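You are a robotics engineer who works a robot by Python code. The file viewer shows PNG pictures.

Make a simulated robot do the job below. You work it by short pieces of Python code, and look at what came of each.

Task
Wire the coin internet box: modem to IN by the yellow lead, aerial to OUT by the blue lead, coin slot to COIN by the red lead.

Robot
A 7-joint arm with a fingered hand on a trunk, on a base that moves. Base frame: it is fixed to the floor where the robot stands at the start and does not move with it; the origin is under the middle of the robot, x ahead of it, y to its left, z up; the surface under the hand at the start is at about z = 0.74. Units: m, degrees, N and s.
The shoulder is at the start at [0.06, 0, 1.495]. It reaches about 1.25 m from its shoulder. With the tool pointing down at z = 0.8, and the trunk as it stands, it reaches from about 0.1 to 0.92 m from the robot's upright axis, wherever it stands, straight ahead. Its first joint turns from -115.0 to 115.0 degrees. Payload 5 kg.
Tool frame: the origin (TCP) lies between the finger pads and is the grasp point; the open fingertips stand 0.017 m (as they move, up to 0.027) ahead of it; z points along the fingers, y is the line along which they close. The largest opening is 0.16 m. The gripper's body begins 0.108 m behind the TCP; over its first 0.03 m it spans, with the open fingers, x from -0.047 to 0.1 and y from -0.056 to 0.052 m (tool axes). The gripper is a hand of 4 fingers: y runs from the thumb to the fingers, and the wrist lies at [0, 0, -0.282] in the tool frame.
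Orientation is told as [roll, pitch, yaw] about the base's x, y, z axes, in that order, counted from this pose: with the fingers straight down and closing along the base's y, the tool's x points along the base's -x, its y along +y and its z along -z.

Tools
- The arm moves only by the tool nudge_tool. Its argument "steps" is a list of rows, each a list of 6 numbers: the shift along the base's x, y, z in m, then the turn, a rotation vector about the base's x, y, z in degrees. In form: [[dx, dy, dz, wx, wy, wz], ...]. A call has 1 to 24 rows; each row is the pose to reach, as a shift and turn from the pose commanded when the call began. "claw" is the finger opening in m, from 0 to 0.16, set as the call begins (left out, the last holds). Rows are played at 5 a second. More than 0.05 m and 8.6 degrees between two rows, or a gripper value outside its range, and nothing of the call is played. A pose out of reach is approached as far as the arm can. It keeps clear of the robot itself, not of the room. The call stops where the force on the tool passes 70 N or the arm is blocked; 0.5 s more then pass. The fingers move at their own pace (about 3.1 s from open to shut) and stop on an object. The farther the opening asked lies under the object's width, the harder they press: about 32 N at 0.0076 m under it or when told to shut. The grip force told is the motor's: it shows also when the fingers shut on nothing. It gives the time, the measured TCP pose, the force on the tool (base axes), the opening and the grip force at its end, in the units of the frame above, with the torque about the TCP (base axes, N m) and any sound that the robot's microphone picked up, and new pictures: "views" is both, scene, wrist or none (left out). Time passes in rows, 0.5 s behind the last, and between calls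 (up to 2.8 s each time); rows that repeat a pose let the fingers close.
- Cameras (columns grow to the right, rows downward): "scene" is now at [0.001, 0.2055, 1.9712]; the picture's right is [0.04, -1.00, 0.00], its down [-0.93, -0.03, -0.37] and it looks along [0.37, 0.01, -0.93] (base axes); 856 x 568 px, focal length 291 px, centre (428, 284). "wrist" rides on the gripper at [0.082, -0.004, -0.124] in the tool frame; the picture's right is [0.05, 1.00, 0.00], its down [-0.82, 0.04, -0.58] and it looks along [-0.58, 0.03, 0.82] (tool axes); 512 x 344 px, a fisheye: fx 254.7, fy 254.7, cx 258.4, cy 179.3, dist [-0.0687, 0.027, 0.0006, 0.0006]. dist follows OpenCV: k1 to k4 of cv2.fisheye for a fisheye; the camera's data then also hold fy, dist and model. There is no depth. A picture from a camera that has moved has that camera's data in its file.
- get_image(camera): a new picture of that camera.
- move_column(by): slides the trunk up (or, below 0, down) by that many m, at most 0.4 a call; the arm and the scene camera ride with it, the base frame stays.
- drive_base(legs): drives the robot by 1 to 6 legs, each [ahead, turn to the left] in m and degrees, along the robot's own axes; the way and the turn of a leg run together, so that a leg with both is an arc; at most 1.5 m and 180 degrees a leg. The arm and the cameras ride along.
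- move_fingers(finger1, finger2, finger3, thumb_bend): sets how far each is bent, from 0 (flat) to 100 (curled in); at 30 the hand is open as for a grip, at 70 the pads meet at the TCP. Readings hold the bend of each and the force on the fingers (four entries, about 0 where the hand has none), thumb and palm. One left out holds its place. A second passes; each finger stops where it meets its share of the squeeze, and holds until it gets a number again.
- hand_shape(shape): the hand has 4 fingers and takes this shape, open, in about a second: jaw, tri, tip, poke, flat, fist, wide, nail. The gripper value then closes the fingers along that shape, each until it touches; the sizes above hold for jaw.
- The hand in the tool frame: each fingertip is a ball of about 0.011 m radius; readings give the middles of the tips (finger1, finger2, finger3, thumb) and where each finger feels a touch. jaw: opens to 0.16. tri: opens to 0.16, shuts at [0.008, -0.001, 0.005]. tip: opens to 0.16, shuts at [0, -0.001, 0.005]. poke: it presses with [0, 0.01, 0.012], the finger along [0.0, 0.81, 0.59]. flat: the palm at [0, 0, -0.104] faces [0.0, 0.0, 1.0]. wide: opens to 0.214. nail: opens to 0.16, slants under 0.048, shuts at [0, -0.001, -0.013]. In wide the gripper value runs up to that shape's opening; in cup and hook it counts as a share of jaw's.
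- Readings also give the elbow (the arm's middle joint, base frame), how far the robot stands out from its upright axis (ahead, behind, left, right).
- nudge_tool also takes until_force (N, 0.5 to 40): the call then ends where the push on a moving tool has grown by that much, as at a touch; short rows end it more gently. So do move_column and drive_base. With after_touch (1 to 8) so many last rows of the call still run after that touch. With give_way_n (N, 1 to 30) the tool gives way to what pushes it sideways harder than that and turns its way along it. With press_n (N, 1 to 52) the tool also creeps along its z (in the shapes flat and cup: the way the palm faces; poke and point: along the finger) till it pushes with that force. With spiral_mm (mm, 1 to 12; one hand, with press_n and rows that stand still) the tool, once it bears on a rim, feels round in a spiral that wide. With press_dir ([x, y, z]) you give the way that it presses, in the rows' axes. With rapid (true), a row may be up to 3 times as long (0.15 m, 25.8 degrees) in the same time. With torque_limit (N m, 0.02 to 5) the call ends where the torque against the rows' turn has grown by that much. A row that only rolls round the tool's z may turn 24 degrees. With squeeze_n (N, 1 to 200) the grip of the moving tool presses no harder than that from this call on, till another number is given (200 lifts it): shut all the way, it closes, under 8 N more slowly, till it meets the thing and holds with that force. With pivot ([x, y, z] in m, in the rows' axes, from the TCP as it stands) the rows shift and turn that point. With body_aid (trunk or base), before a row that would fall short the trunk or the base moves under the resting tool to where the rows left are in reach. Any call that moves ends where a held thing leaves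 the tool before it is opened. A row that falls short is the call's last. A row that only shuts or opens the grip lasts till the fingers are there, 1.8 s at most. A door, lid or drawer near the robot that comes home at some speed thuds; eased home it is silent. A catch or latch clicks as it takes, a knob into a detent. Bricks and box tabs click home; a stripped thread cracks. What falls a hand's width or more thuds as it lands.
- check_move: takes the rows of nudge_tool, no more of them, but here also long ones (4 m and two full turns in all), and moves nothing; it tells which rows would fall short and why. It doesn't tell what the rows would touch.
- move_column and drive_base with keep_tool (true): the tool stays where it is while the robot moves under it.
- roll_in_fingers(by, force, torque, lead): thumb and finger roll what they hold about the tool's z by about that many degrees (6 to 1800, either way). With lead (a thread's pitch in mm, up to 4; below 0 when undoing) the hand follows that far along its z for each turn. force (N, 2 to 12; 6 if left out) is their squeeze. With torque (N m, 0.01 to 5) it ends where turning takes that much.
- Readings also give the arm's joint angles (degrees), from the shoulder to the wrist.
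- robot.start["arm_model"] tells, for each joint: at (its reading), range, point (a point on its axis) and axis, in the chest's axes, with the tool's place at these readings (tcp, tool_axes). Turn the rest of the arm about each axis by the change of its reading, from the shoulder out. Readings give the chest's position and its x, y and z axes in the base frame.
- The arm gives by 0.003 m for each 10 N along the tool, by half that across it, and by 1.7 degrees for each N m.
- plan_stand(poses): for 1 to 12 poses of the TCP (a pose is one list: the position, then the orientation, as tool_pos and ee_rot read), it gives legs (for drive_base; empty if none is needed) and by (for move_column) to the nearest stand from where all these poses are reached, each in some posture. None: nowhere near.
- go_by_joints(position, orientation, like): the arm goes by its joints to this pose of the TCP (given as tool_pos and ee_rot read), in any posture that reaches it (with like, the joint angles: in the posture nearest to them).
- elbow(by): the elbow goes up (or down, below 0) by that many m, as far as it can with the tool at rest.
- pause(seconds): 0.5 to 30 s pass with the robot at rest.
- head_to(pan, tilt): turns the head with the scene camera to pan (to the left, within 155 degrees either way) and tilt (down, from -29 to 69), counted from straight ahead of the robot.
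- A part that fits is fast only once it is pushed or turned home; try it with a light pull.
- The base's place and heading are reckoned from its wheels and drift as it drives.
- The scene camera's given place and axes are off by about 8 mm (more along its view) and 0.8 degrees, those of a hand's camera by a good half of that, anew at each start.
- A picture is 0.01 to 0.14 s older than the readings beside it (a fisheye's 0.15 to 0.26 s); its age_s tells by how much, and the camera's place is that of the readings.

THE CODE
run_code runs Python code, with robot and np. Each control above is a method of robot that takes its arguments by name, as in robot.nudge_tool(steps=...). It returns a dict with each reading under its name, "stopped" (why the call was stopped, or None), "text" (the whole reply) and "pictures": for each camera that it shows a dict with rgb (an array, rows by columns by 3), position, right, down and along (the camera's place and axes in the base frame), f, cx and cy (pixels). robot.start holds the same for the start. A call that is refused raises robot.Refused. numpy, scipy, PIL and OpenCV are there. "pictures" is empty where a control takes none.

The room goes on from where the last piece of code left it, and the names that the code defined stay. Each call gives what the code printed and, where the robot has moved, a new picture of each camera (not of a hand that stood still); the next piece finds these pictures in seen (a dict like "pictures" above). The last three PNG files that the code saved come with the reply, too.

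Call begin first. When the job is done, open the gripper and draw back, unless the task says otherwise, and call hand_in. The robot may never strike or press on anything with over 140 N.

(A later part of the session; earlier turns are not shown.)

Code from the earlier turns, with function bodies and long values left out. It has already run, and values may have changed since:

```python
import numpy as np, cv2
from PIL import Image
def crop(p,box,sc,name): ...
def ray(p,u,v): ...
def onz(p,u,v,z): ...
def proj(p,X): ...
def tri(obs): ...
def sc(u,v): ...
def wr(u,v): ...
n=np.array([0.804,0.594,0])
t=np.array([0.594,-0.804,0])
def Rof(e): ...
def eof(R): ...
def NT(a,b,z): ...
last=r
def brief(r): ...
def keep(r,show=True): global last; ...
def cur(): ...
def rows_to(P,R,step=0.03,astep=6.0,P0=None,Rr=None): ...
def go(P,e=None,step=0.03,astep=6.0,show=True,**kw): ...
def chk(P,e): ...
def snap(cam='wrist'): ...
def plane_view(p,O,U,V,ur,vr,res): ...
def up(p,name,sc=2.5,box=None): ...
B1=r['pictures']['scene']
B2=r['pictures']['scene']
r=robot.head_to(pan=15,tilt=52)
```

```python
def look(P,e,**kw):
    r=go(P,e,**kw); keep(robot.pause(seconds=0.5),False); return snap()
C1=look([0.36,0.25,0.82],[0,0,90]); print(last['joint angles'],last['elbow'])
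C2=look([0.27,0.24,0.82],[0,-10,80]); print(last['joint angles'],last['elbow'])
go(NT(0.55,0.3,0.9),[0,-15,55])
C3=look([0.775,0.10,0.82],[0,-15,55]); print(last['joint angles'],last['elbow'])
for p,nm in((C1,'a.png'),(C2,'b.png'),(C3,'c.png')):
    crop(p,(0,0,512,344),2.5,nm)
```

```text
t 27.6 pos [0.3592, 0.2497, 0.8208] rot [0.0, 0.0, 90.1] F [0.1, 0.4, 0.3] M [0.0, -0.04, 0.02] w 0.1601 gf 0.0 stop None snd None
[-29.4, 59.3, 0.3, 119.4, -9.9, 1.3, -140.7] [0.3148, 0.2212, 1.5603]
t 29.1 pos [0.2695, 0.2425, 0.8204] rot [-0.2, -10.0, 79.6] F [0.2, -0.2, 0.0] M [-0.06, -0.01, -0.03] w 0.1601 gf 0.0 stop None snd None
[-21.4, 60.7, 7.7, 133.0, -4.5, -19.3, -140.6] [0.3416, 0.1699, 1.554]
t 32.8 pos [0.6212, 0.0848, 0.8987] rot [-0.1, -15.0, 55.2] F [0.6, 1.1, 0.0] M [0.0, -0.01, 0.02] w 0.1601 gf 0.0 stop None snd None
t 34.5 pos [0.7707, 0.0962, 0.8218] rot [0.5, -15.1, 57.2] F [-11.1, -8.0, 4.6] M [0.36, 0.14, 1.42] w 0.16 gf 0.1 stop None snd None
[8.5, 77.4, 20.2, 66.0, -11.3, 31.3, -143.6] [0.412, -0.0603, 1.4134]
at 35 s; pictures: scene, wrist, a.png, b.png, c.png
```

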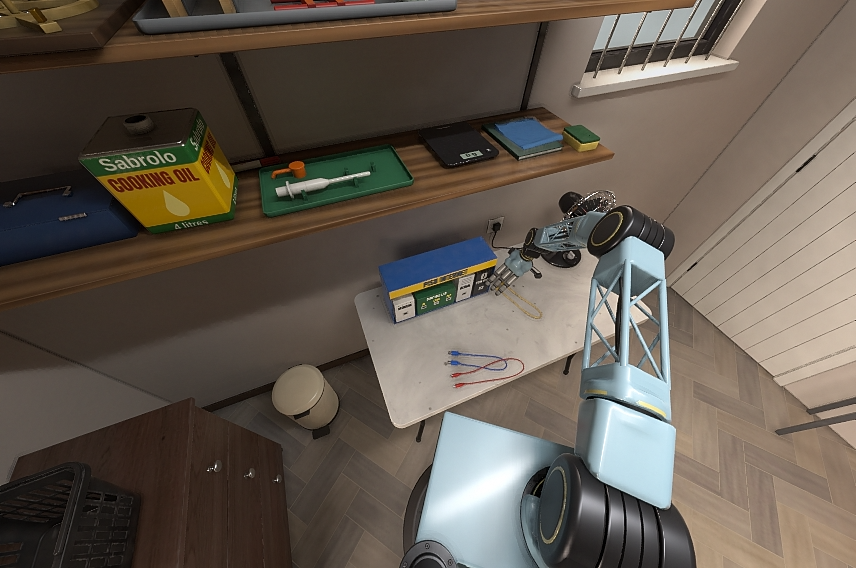

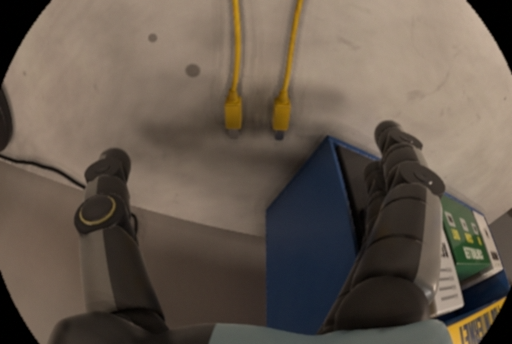

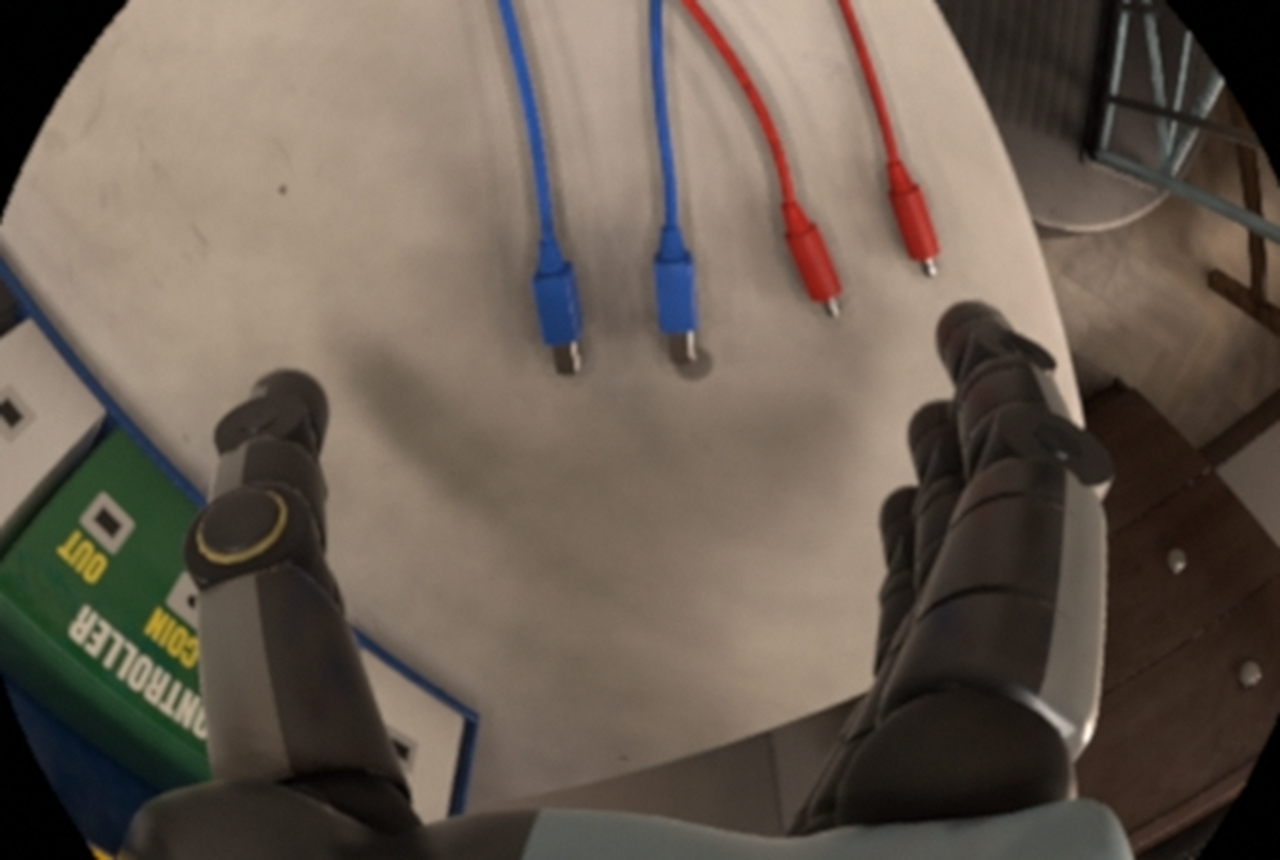

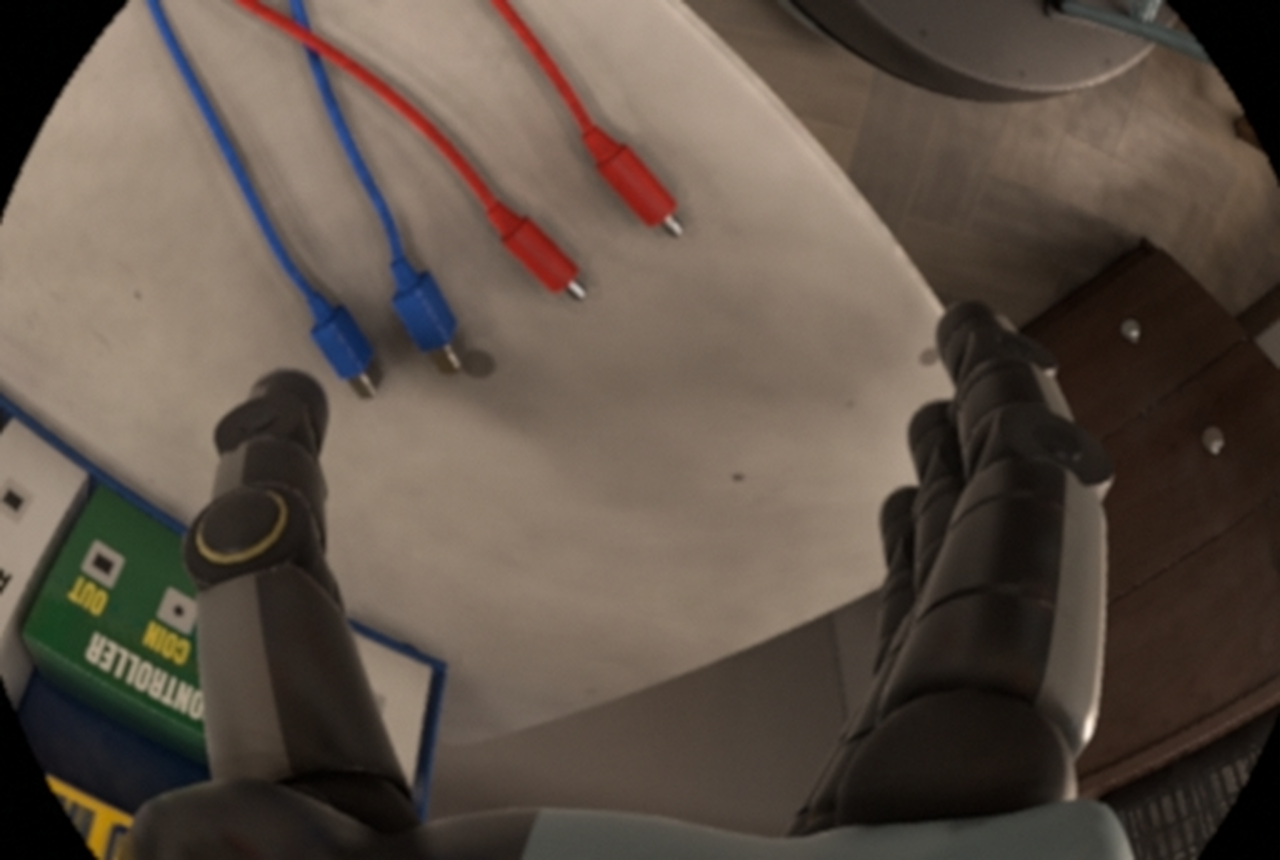

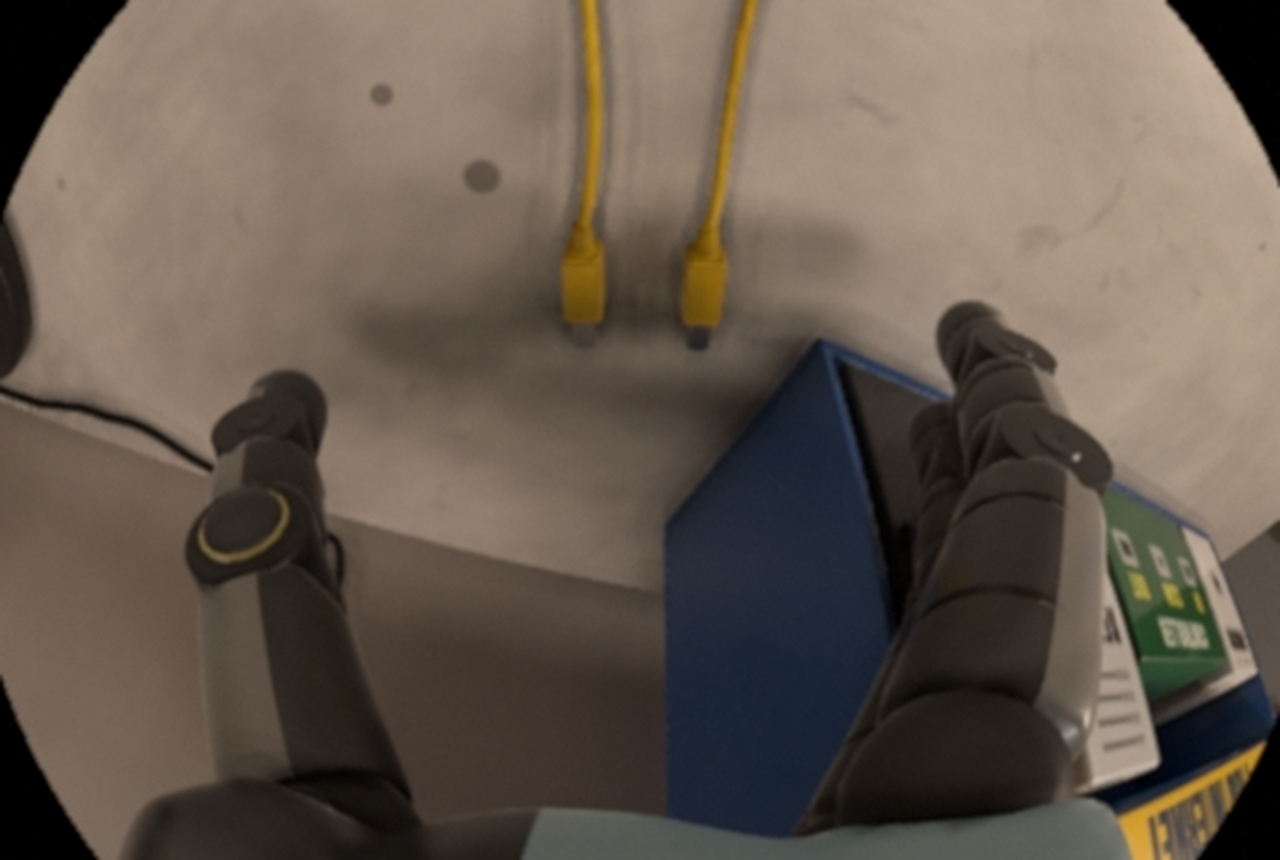

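```python
print(last['text'])
p,R=cur()
r=robot.nudge_tool(steps=[list(-n*0.02)+[0,0,0],list(-n*0.04)+[0,0,0],list(-n*0.06)+[0,0,0]]);keep(r)
keep(robot.pause(seconds=0.5))
C4=snap(); crop(C4,(0,0,512,344),2.5,'a.png')
```

```text
t: 35.0
tool_pos: [0.7705, 0.0978, 0.8227]
ee_rot: [0.7, -15.2, 57.9]
contact_force: [-14.8, -8.0, 4.6]
mean force: [-12.43, -7.84, 4.26]
moment: [0.46, 0.19, 1.59]
grip_width: 0.1601
gripper_force: 0.0
shape: jaw
bend: [30.0, 30.0, 23.0, 27.0]
finger forces: [0.1, 0.1, 15.9, 0.1, 0.0, 0.1]
fingertips: [[0.0299, 0.0897, 0.0062], [0.0003, 0.0896, 0.0053], [-0.0298, 0.0986, 0.0024], [0.0003, -0.0928, 0.0046]]
touch: [-, -, [-0.0372, 0.0974, 0.0049], -]
joint angles: [8.5, 77.4, 20.2, 66.0, -11.3, 31.3, -143.6]
elbow: [0.412, -0.0603, 1.4134]
trunk travel left (down, up): [-0.699, 0.291]
robot x, y, heading: [-0.1353, 0.0021, -0.2]
stands out: [1.01, 0.31, 0.35, 0.35]
chest position: [-0.1422, 0.0001, 1.3439]
chest axes: [[1.0, -0.0014, 0.0008], [0.0014, 1.0, 0.0004], [-0.0008, -0.0004, 1.0]]
head pan, tilt: [15.1, 52.0]
t 36.1 pos [0.7263, 0.0627, 0.8206] rot [-0.3, -15.1, 55.3] F [-0.3, 0.1, 0.2] M [-0.01, -0.02, -0.02] w 0.16 gf 0.0 stop None snd None
t 36.6 pos [0.7259, 0.0625, 0.8203] rot [-0.2, -15.0, 55.2] F [-0.1, 0.6, 1.2] M [0.01, 0.03, -0.01] w 0.16 gf 0.0 stop None snd None
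at 37 s; pictures: scene, wrist, a.png
```

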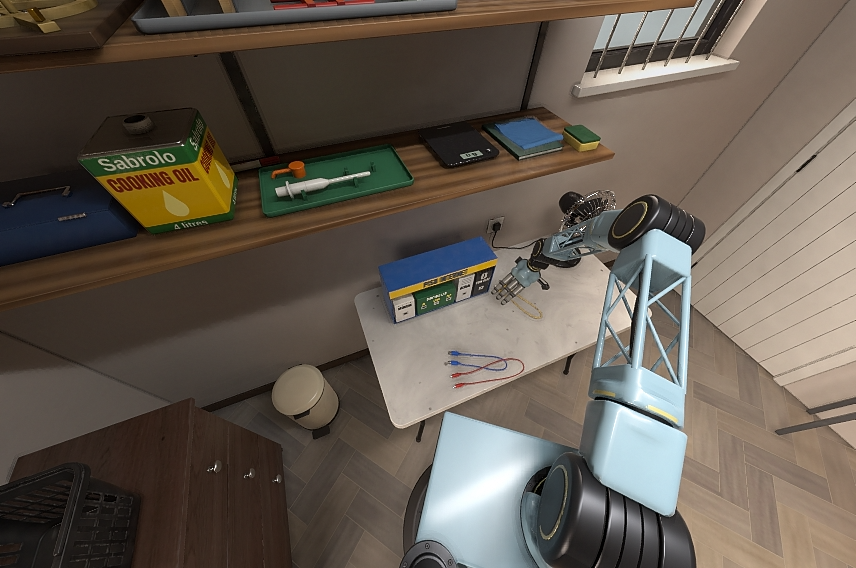

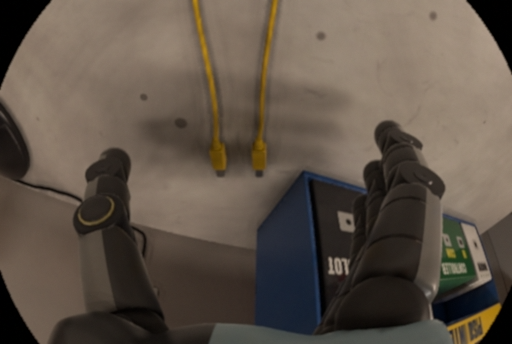

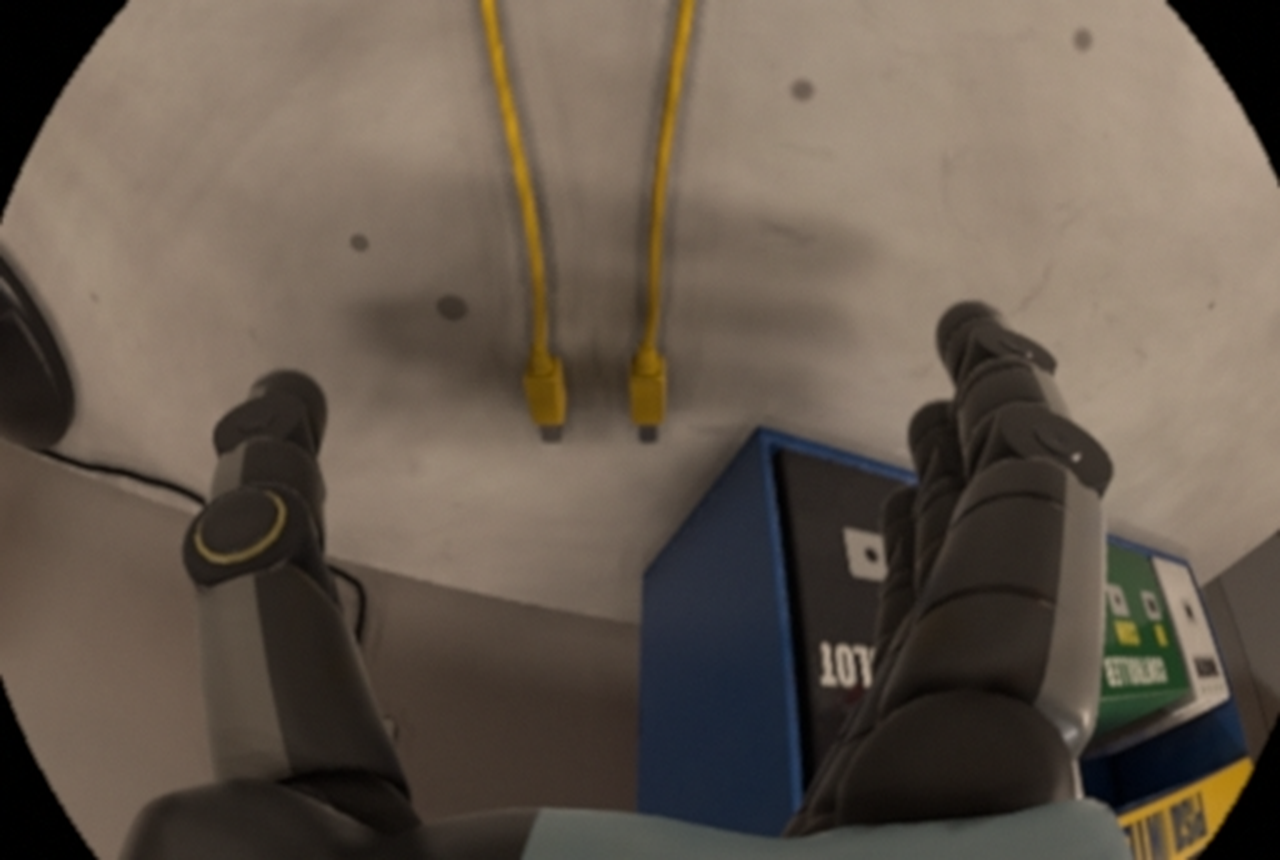

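```python
go(NT(0.50,0.15,0.88),[0,-25,36.5])
Z=[0,0,0,0,0,0]
H={}
for sh in ('tip','nail','tri'):
    r=robot.hand_shape(shape=sh); print(sh,r['fingertips'],r['bend'])
    r=robot.nudge_tool(steps=[Z]*3,claw=0.03); keep(r,False); r=robot.pause(seconds=1.5); print(sh,r['grip_width'],r['fingertips'],r['bend'])
    H[sh]=snap(); H[sh+'s']=snap('scene')
    r=robot.nudge_tool(steps=[Z]*3,claw=0.015); keep(r,False); r=robot.pause(seconds=0.5); print(sh,r['grip_width'],r['fingertips'],r['bend'])
for sh,nm in zip(('tip','nail','tri'),('a.png','b.png','c.png')):
    a=Image.fromarray(H[sh]['rgb']).resize((1024,688),Image.LANCZOS)
    c=proj(H[sh+'s'],last['tool_pos']); b=Image.fromarray(H[sh+'s']['rgb']).crop((int(c[0]-50),int(c[1]-60),int(c[0]+60),int(c[1]+50))).resize((688,688),Image.LANCZOS)
    im=Image.new('RGB',(1712,688)); im.paste(a,(0,0)); im.paste(b,(1024,0)); im.save(nm)
```

```text
t 38.9 pos [0.4907, 0.1778, 0.8802] rot [-0.1, -25.0, 36.3] F [0.4, 0.5, -0.6] M [0.0, 0.01, -0.02] w 0.16 gf 0.0 stop None snd None
tip [[0.0295, 0.1203, -0.0114], [0.0003, 0.0896, 0.0053], [-0.0298, 0.1221, -0.012], [0.0003, -0.0928, 0.0046]] [4.0, 30.0, 4.0, 24.0]
tip 0.0302 [[0.0299, 0.1227, -0.0133], [0.0005, 0.0256, 0.006], [-0.03, 0.1244, -0.0145], [-0.0006, -0.0284, 0.0041]] [2.0, 63.0, 1.0, 62.0]
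tip 0.0144 [[0.0305, 0.1256, -0.0154], [0.0001, 0.0176, 0.0065], [-0.03, 0.1244, -0.0145], [-0.0005, -0.0199, 0.0039]] [1.0, 66.0, 1.0, 66.0]
nail [[0.0305, 0.1256, -0.0154], [-0.0006, 0.0887, 0.0072], [-0.03, 0.1244, -0.0145], [0.0003, -0.0868, 0.0074]] [1.0, 30.0, 1.0, 31.0]
nail 0.0313 [[0.0299, 0.124, -0.0148], [-0.0004, 0.0256, -0.0119], [-0.03, 0.1244, -0.0145], [-0.0002, -0.0284, -0.013]] [2.0, 68.0, 1.0, 53.0]
nail 0.0154 [[0.0299, 0.124, -0.0148], [-0.0001, 0.0178, -0.012], [-0.0297, 0.1218, -0.0146], [-0.0002, -0.0197, -0.0138]] [2.0, 71.0, 2.0, 57.0]
tri [[0.03, 0.0915, 0.0053], [0.0005, 0.0881, 0.0064], [-0.0297, 0.1218, -0.0146], [0.0007, -0.0896, 0.0062]] [29.0, 31.0, 2.0, 32.0]
tri 0.0307 [[0.0311, 0.0251, 0.0054], [-0.0001, 0.0248, 0.0061], [-0.0304, 0.1232, -0.0132], [-0.0002, -0.0285, 0.0038]] [63.0, 63.0, 2.0, 62.0]
tri 0.0146 [[0.0301, 0.0168, 0.006], [-0.0002, 0.0184, 0.0055], [-0.0297, 0.125, -0.0156], [-0.0002, -0.0196, 0.0036]] [67.0, 66.0, 2.0, 66.0]
at 63 s; pictures: scene, wrist, a.png, b.png, c.png
```

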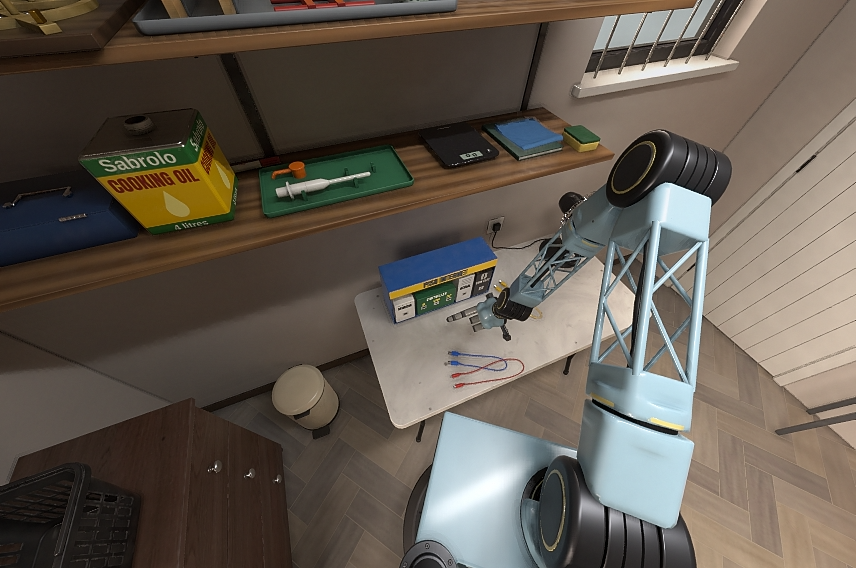

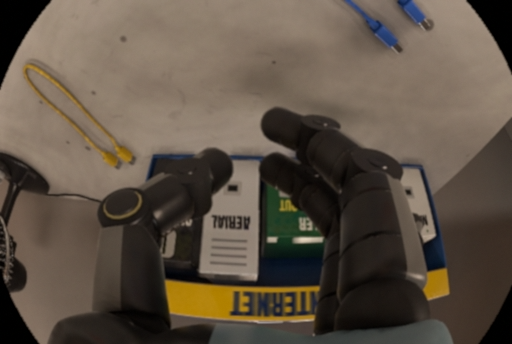

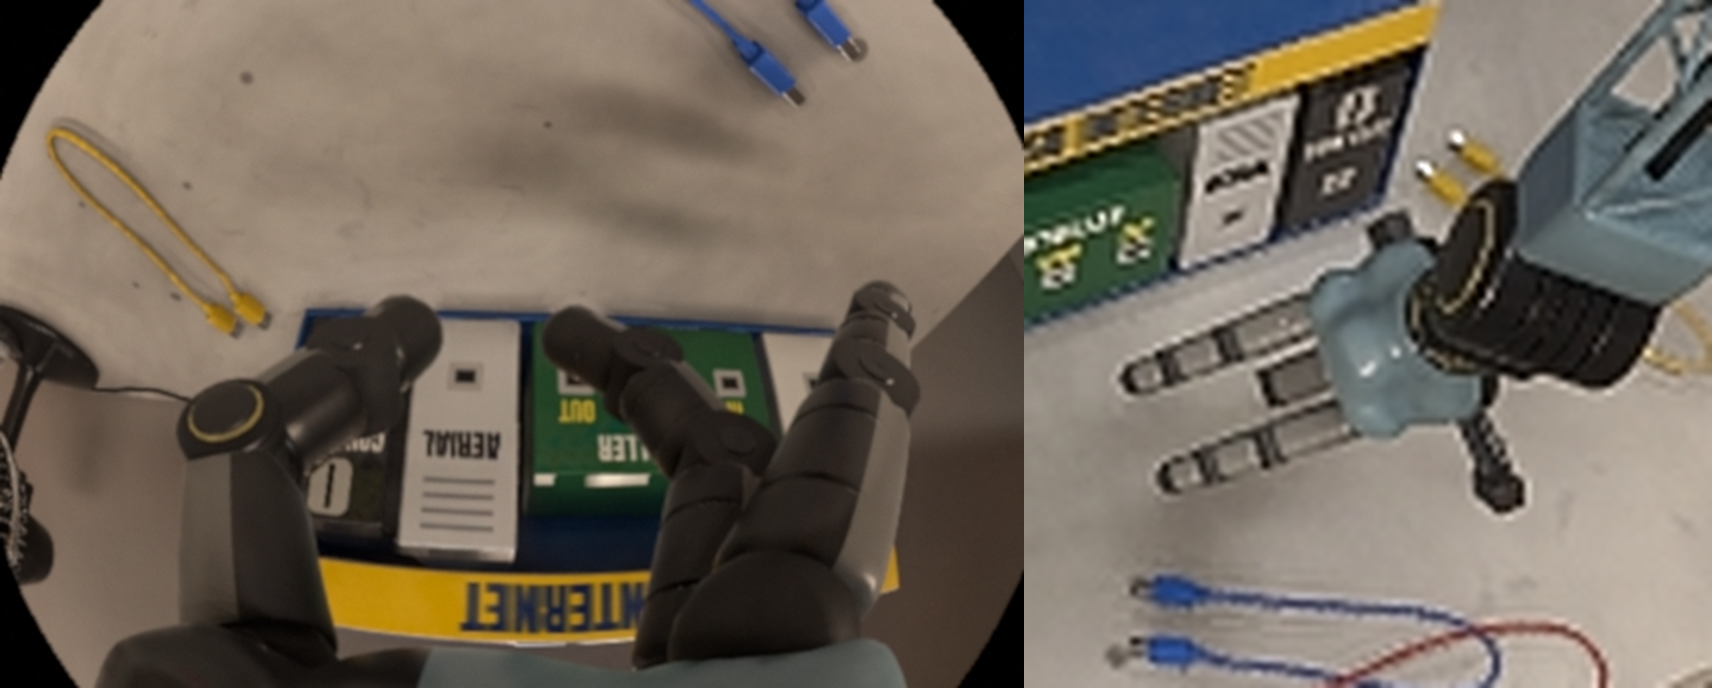

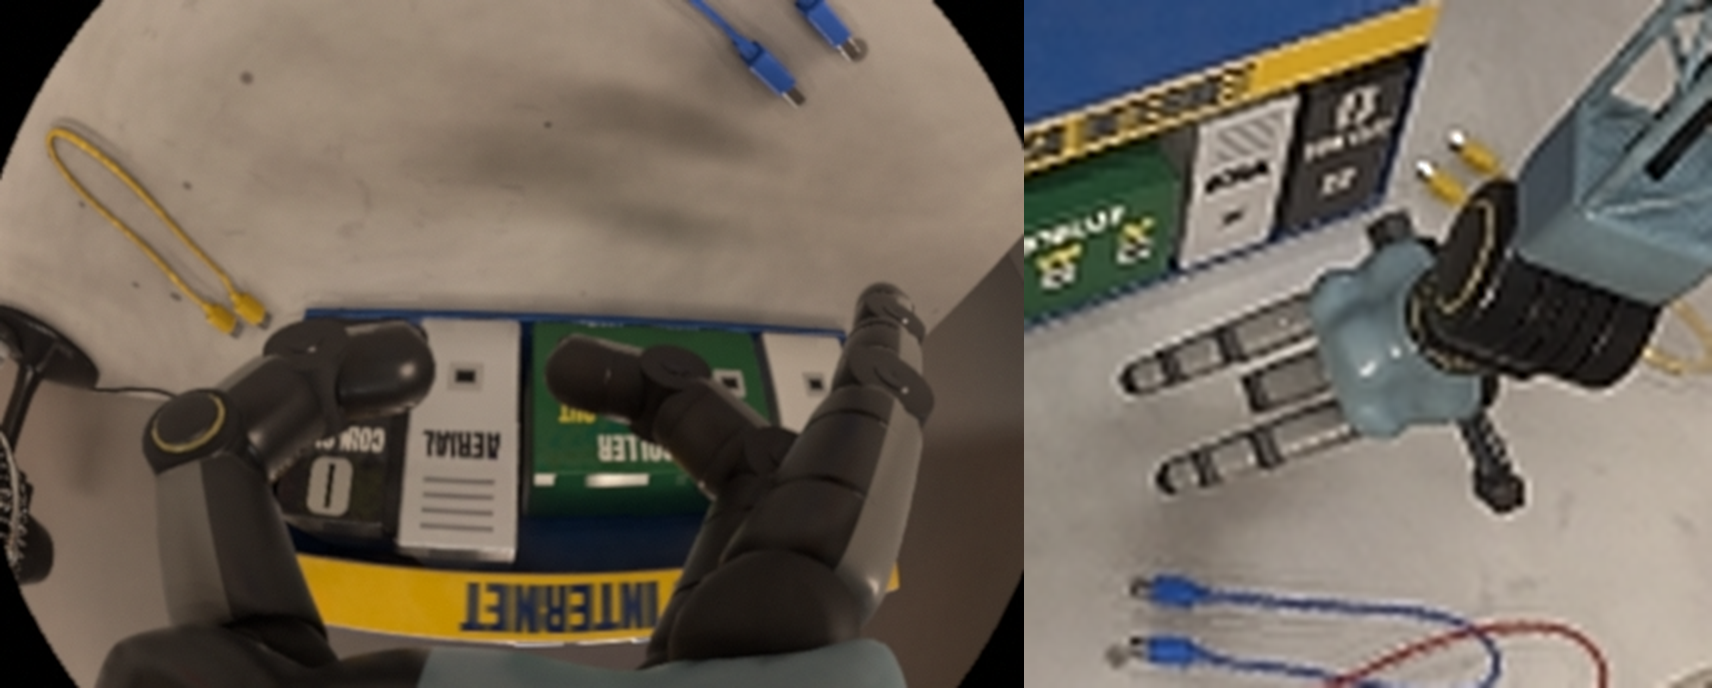

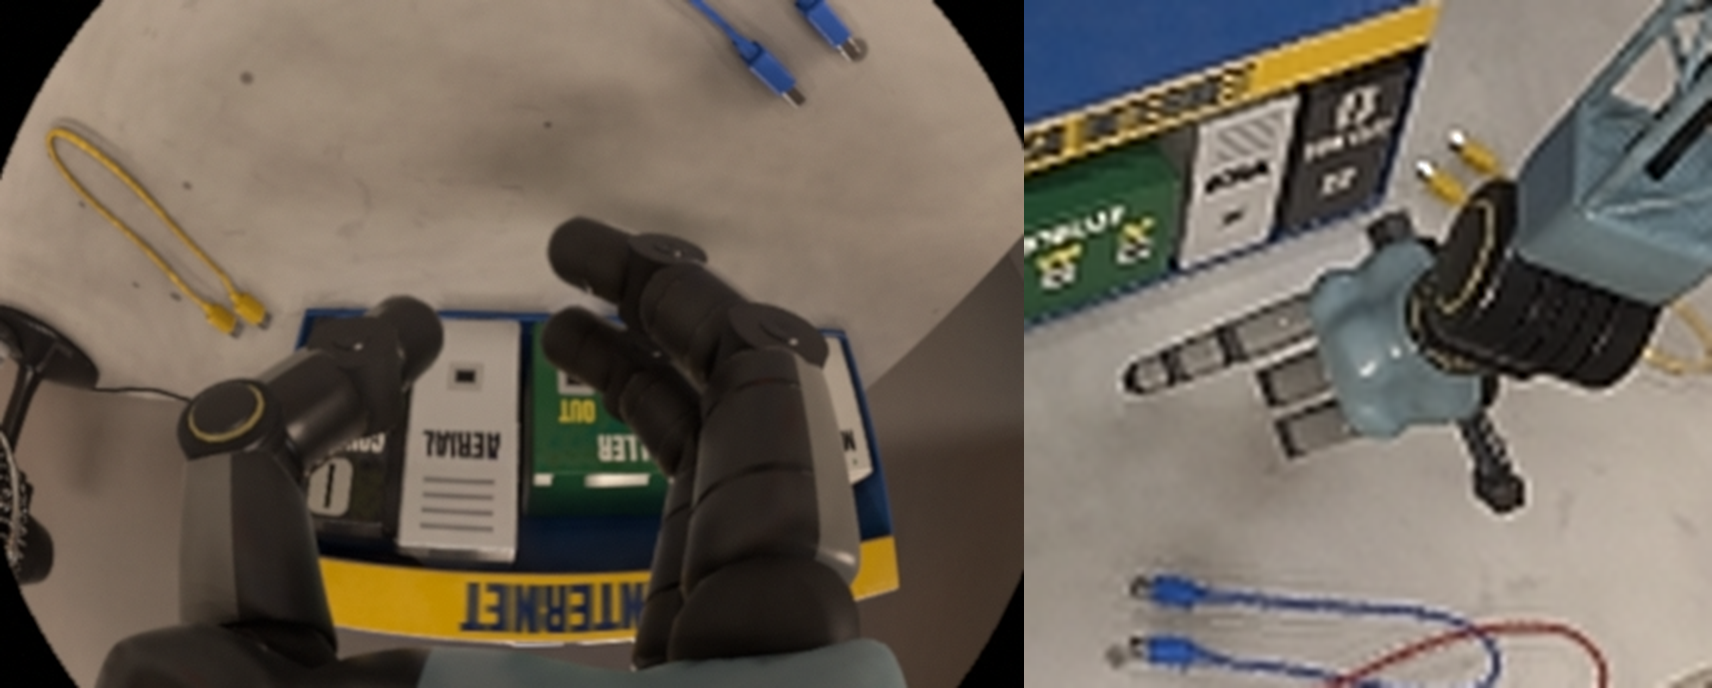

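```python
r=robot.hand_shape(shape='tip')
r=robot.nudge_tool(steps=[Z]*3,claw=0.04); keep(r,False)
for b in (80,90,100):
    r=robot.move_fingers(finger3=b); print(b,r['fingertips'],r['bend'],r['finger forces'],r['grip_width'],r['shape'])
robot.pause(seconds=0.5)
H['c3']=snap(); H['c3s']=snap('scene')
r=robot.move_fingers(finger1=100); print(r['fingertips'],r['bend'],r['finger forces'],r['grip_width'])
r=robot.move_fingers(finger1=100); print(r['fingertips'],r['bend'],r['finger forces'],r['grip_width'])
r=robot.pause(seconds=0.5);keep(r);print(r['text'])
H['c13']=snap(); H['c13s']=snap('scene')
def both(w,sn,nm):
    a=Image.fromarray(w['rgb']).resize((1024,688),Image.LANCZOS)
    c=proj(sn,last['tool_pos']); b=Image.fromarray(sn['rgb']).crop((int(c[0]-50),int(c[1]-60),int(c[0]+60),int(c[1]+50))).resize((688,688),Image.LANCZOS)
    im=Image.new('RGB',(1712,688)); im.paste(a,(0,0)); im.paste(b,(1024,0)); im.save(nm)
both(H['c3'],H['c3s'],'a.png');both(H['c13'],H['c13s'],'b.png')
```

```text
80 [[0.0295, 0.1248, -0.0151], [0.0002, 0.0292, 0.0073], [-0.0294, 0.0746, 0.0105], [-0.0004, -0.0318, 0.0044]] [1.0, 60.0, 37.0, 60.0] [0.1, 0.1, 0.0, 0.1, 0.1, 0.0] 0.1462 fingers
90 [[0.0295, 0.1248, -0.0151], [0.0002, 0.0292, 0.0073], [-0.0291, 0.0135, 0.0073], [-0.0004, -0.0318, 0.0044]] [1.0, 60.0, 68.0, 60.0] [0.0, 0.1, 0.1, 0.0, 0.0, 0.0] 0.1463 fingers
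100 [[0.0295, 0.1248, -0.0151], [0.0002, 0.0292, 0.0073], [-0.0304, -0.0235, -0.0202], [-0.0004, -0.0318, 0.0044]] [1.0, 60.0, 87.0, 60.0] [0.0, 0.1, 0.1, 0.0, 0.0, 0.0] 0.1463 fingers
[[0.0299, 0.0717, 0.014], [0.0002, 0.0292, 0.0073], [-0.0305, -0.025, -0.0518], [-0.0004, -0.0318, 0.0044]] [38.0, 60.0, 100.0, 60.0] [0.1, 0.0, 0.1, 0.0, 0.1, 0.0] 0.094
[[0.03, 0.0142, 0.0102], [0.0002, 0.0292, 0.0073], [-0.0293, -0.025, -0.0531], [-0.0004, -0.0318, 0.0044]] [67.0, 60.0, 100.0, 60.0] [0.0, 0.1, 0.0, 0.0, 0.1, 0.1] 0.0407
t 75.1 pos [0.4912, 0.1781, 0.88] rot [0.2, -25.0, 36.4] F [0.4, -0.4, 0.8] M [0.03, 0.04, -0.02] w 0.0227 gf 0.1 stop None snd None
t: 75.1
tool_pos: [0.4912, 0.1781, 0.88]
ee_rot: [0.2, -25.0, 36.4]
contact_force: [0.4, -0.4, 0.8]
mean force: [0.27, 0.19, 0.13]
moment: [0.03, 0.04, -0.02]
grip_width: 0.0227
gripper_force: 0.1
shape: fingers
bend: [77.0, 60.0, 100.0, 60.0]
finger forces: [0.1, 0.0, 0.1, 0.1, 0.0, 0.0]
fingertips: [[0.0297, -0.0097, 0.0009], [0.0002, 0.0292, 0.0073], [-0.0293, -0.025, -0.0531], [-0.0004, -0.0318, 0.0044]]
joint angles: [3.7, 57.2, 17.6, 123.6, 3.6, -20.8, -126.8]
elbow: [0.361, -0.014, 1.5789]
trunk travel left (down, up): [-0.699, 0.291]
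robot x, y, heading: [-0.1352, 0.0021, -0.2]
stands out: [0.678, 0.31, 0.35, 0.35]
chest position: [-0.1414, -0.0001, 1.3448]
chest axes: [[1.0, -0.0014, -0.0001], [0.0014, 1.0, -0.0001], [0.0001, 0.0001, 1.0]]
head pan, tilt: [15.1, 52.0]
at 75 s; pictures: scene, wrist, a.png, b.png
```

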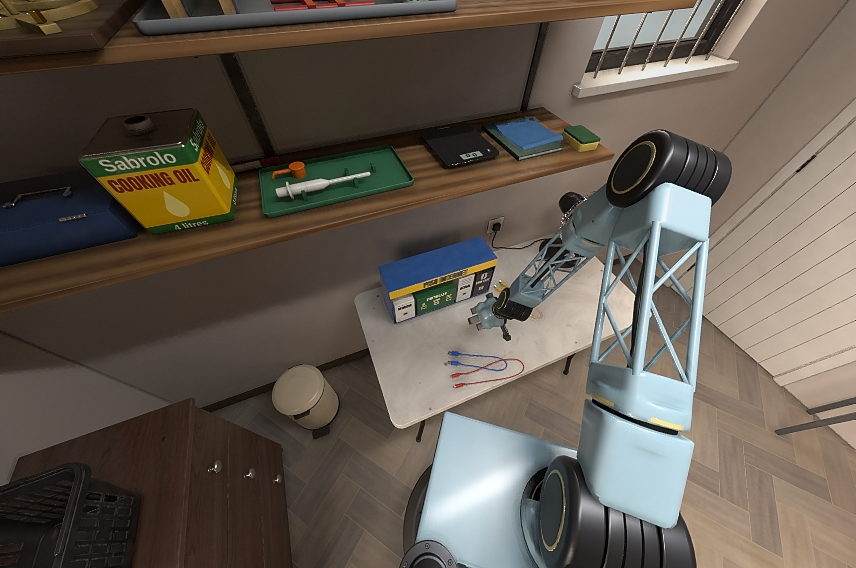

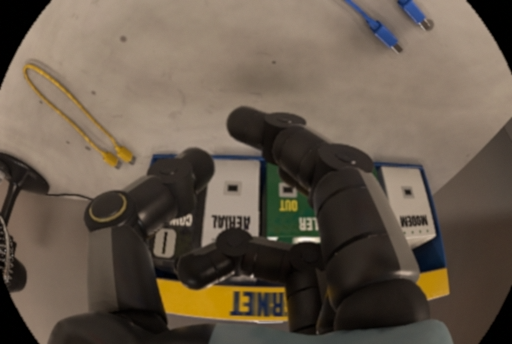

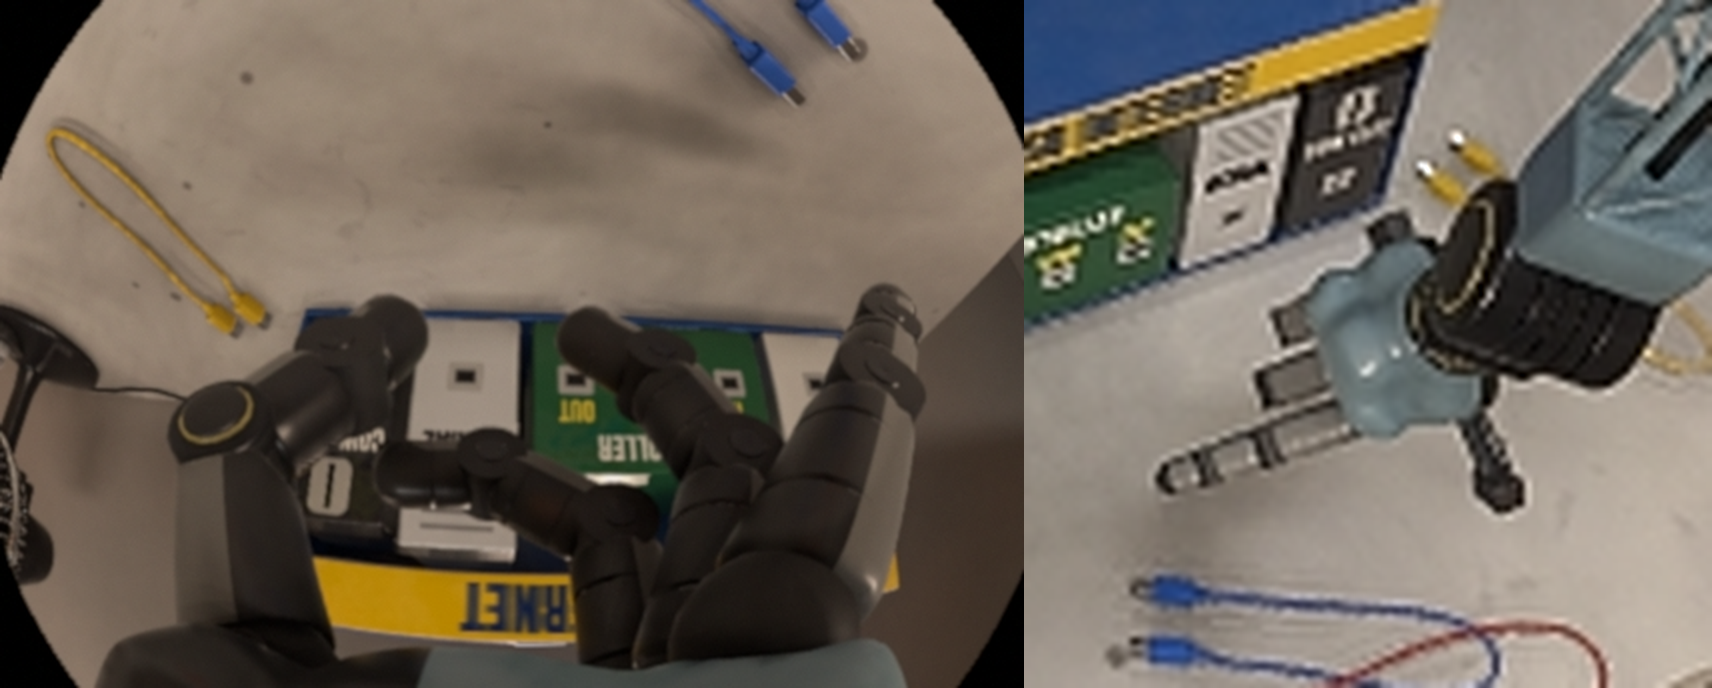

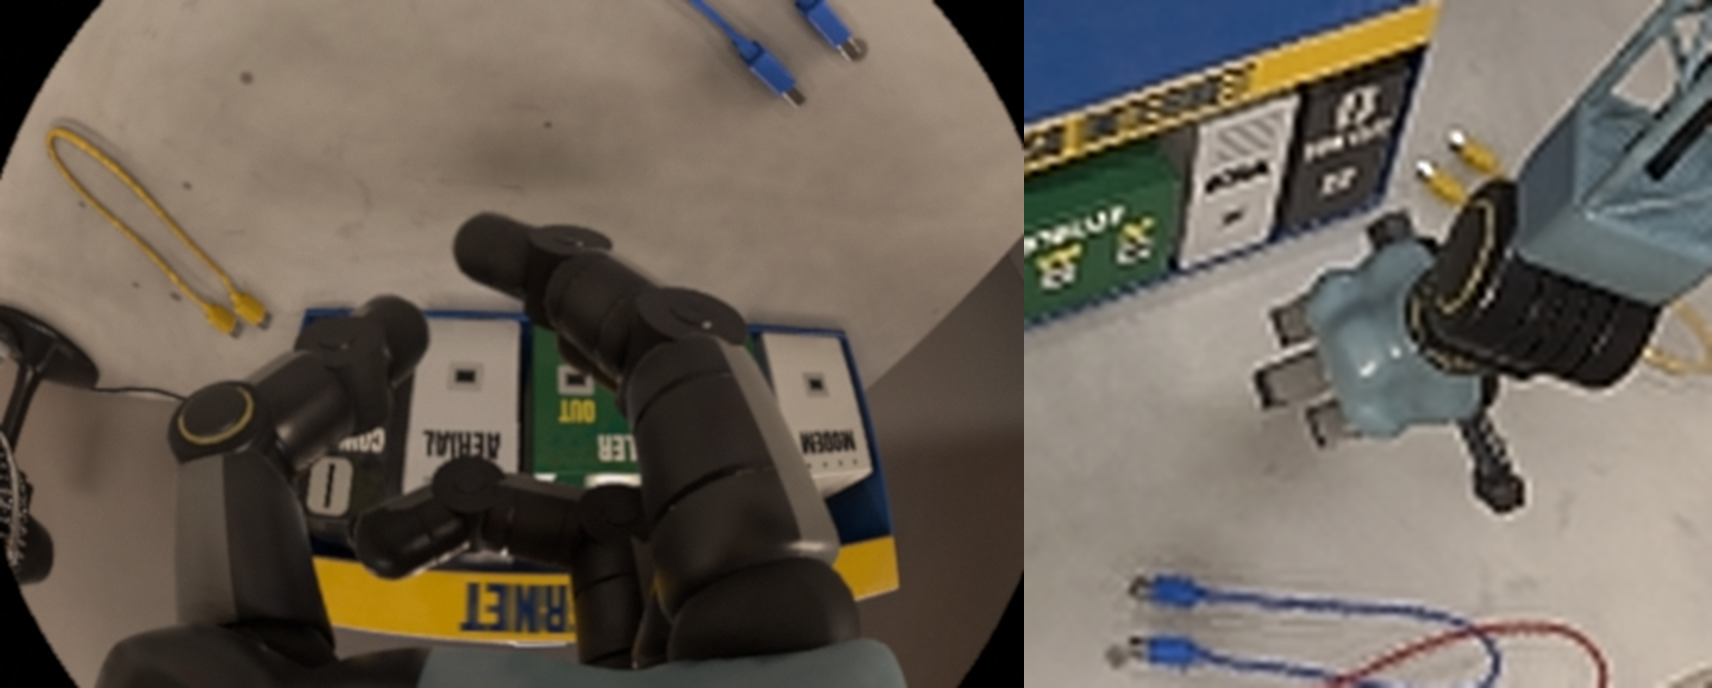

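```python
r=robot.hand_shape(shape='wide'); keep(robot.pause(seconds=2.5)); print(last['fingertips'])
CAL=[]
poses=[(0.56,0.22,0.83,[0,-30,36.5]),(0.55,0.30,0.85,[0,-20,55]),(0.58,0.14,0.87,[12,-15,36.5]),(0.60,0.10,0.81,[0,-35,36.5]),(0.55,0.03,0.84,[-12,-28,20]),(0.60,-0.05,0.81,[0,-35,36.5]),(0.55,-0.06,0.86,[10,-22,55]),(0.52,0.05,0.90,[0,-10,15]),(0.60,0.04,0.82,[0,-25,36.5]),(0.60,0.22,0.81,[0,-35,36.5])]
for a,b,z,e in poses:
    CAL.append(look(NT(a,b,z),e,until_force=None) if False else look(NT(a,b,z),e))
    if last['stopped'] or np.linalg.norm(last['contact_force'])>3: print('contact');break
im=Image.new('RGB',(512*3,344*4))
for i,p in enumerate(CAL): im.paste(Image.fromarray(p['rgb']),(512*(i%3),344*(i//3)))
im.save('a.png')
print(last['elbow'])
```

```text
t 78.5 pos [0.4912, 0.1781, 0.88] rot [0.2, -25.0, 36.4] F [-0.4, -0.1, -1.1] M [0.0, 0.03, -0.01] w 0.2138 gf 0.1 stop None snd None
[[0.0305, 0.1185, -0.0114], [-0.0006, 0.1184, -0.0102], [-0.0292, 0.1179, -0.0116], [-0.0003, -0.1206, -0.0161]]
t 79.8 pos [0.5808, 0.155, 0.8304] rot [-0.3, -29.6, 36.6] F [-0.3, -0.3, 0.7] M [0.0, 0.02, 0.01] w 0.2138 gf 0.0 stop None snd None
t 81.5 pos [0.6205, 0.0859, 0.8504] rot [0.4, -20.4, 54.8] F [-1.1, 0.1, 0.2] M [-0.01, -0.01, 0.0] w 0.2138 gf 0.1 stop None snd None
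t 83.7 pos [0.5496, 0.2316, 0.8692] rot [12.0, -14.7, 36.7] F [-0.5, -0.4, -0.2] M [0.02, 0.01, 0.01] w 0.2138 gf 0.0 stop None snd None
t 85.5 pos [0.5423, 0.2759, 0.8112] rot [0.0, -35.1, 36.2] F [-0.1, 0.3, 0.1] M [0.0, 0.03, 0.01] w 0.2138 gf 0.1 stop None snd None
t 87.5 pos [0.4605, 0.3013, 0.8392] rot [-11.9, -28.4, 20.0] F [0.2, 0.7, -0.1] M [0.01, -0.01, -0.01] w 0.2138 gf 0.1 stop None snd None
t 89.6 pos [0.4529, 0.3974, 0.8095] rot [-0.1, -35.0, 36.6] F [0.4, -0.6, 1.1] M [-0.04, 0.0, 0.02] w 0.2138 gf 0.0 stop None snd None
t 91.7 pos [0.4071, 0.3775, 0.8601] rot [9.9, -21.9, 55.2] F [0.4, 0.3, 0.0] M [-0.02, -0.01, -0.03] w 0.2138 gf 0.0 stop None snd None
t 94.2 pos [0.4478, 0.2677, 0.9017] rot [-0.1, -10.2, 14.8] F [0.2, -0.3, 0.6] M [0.04, 0.01, -0.01] w 0.2138 gf 0.0 stop None snd None
t 96.1 pos [0.5065, 0.3244, 0.8195] rot [0.2, -24.7, 36.4] F [0.0, 0.5, 0.0] M [-0.02, 0.04, -0.03] w 0.2138 gf 0.1 stop None snd None
t 98.5 pos [0.613, 0.178, 0.8098] rot [0.0, -34.9, 36.7] F [0.2, 0.0, 0.1] M [0.02, 0.01, 0.0] w 0.2138 gf 0.0 stop None snd None
[0.3991, -0.0439, 1.4787]
at 99 s; pictures: scene, wrist, a.png
```

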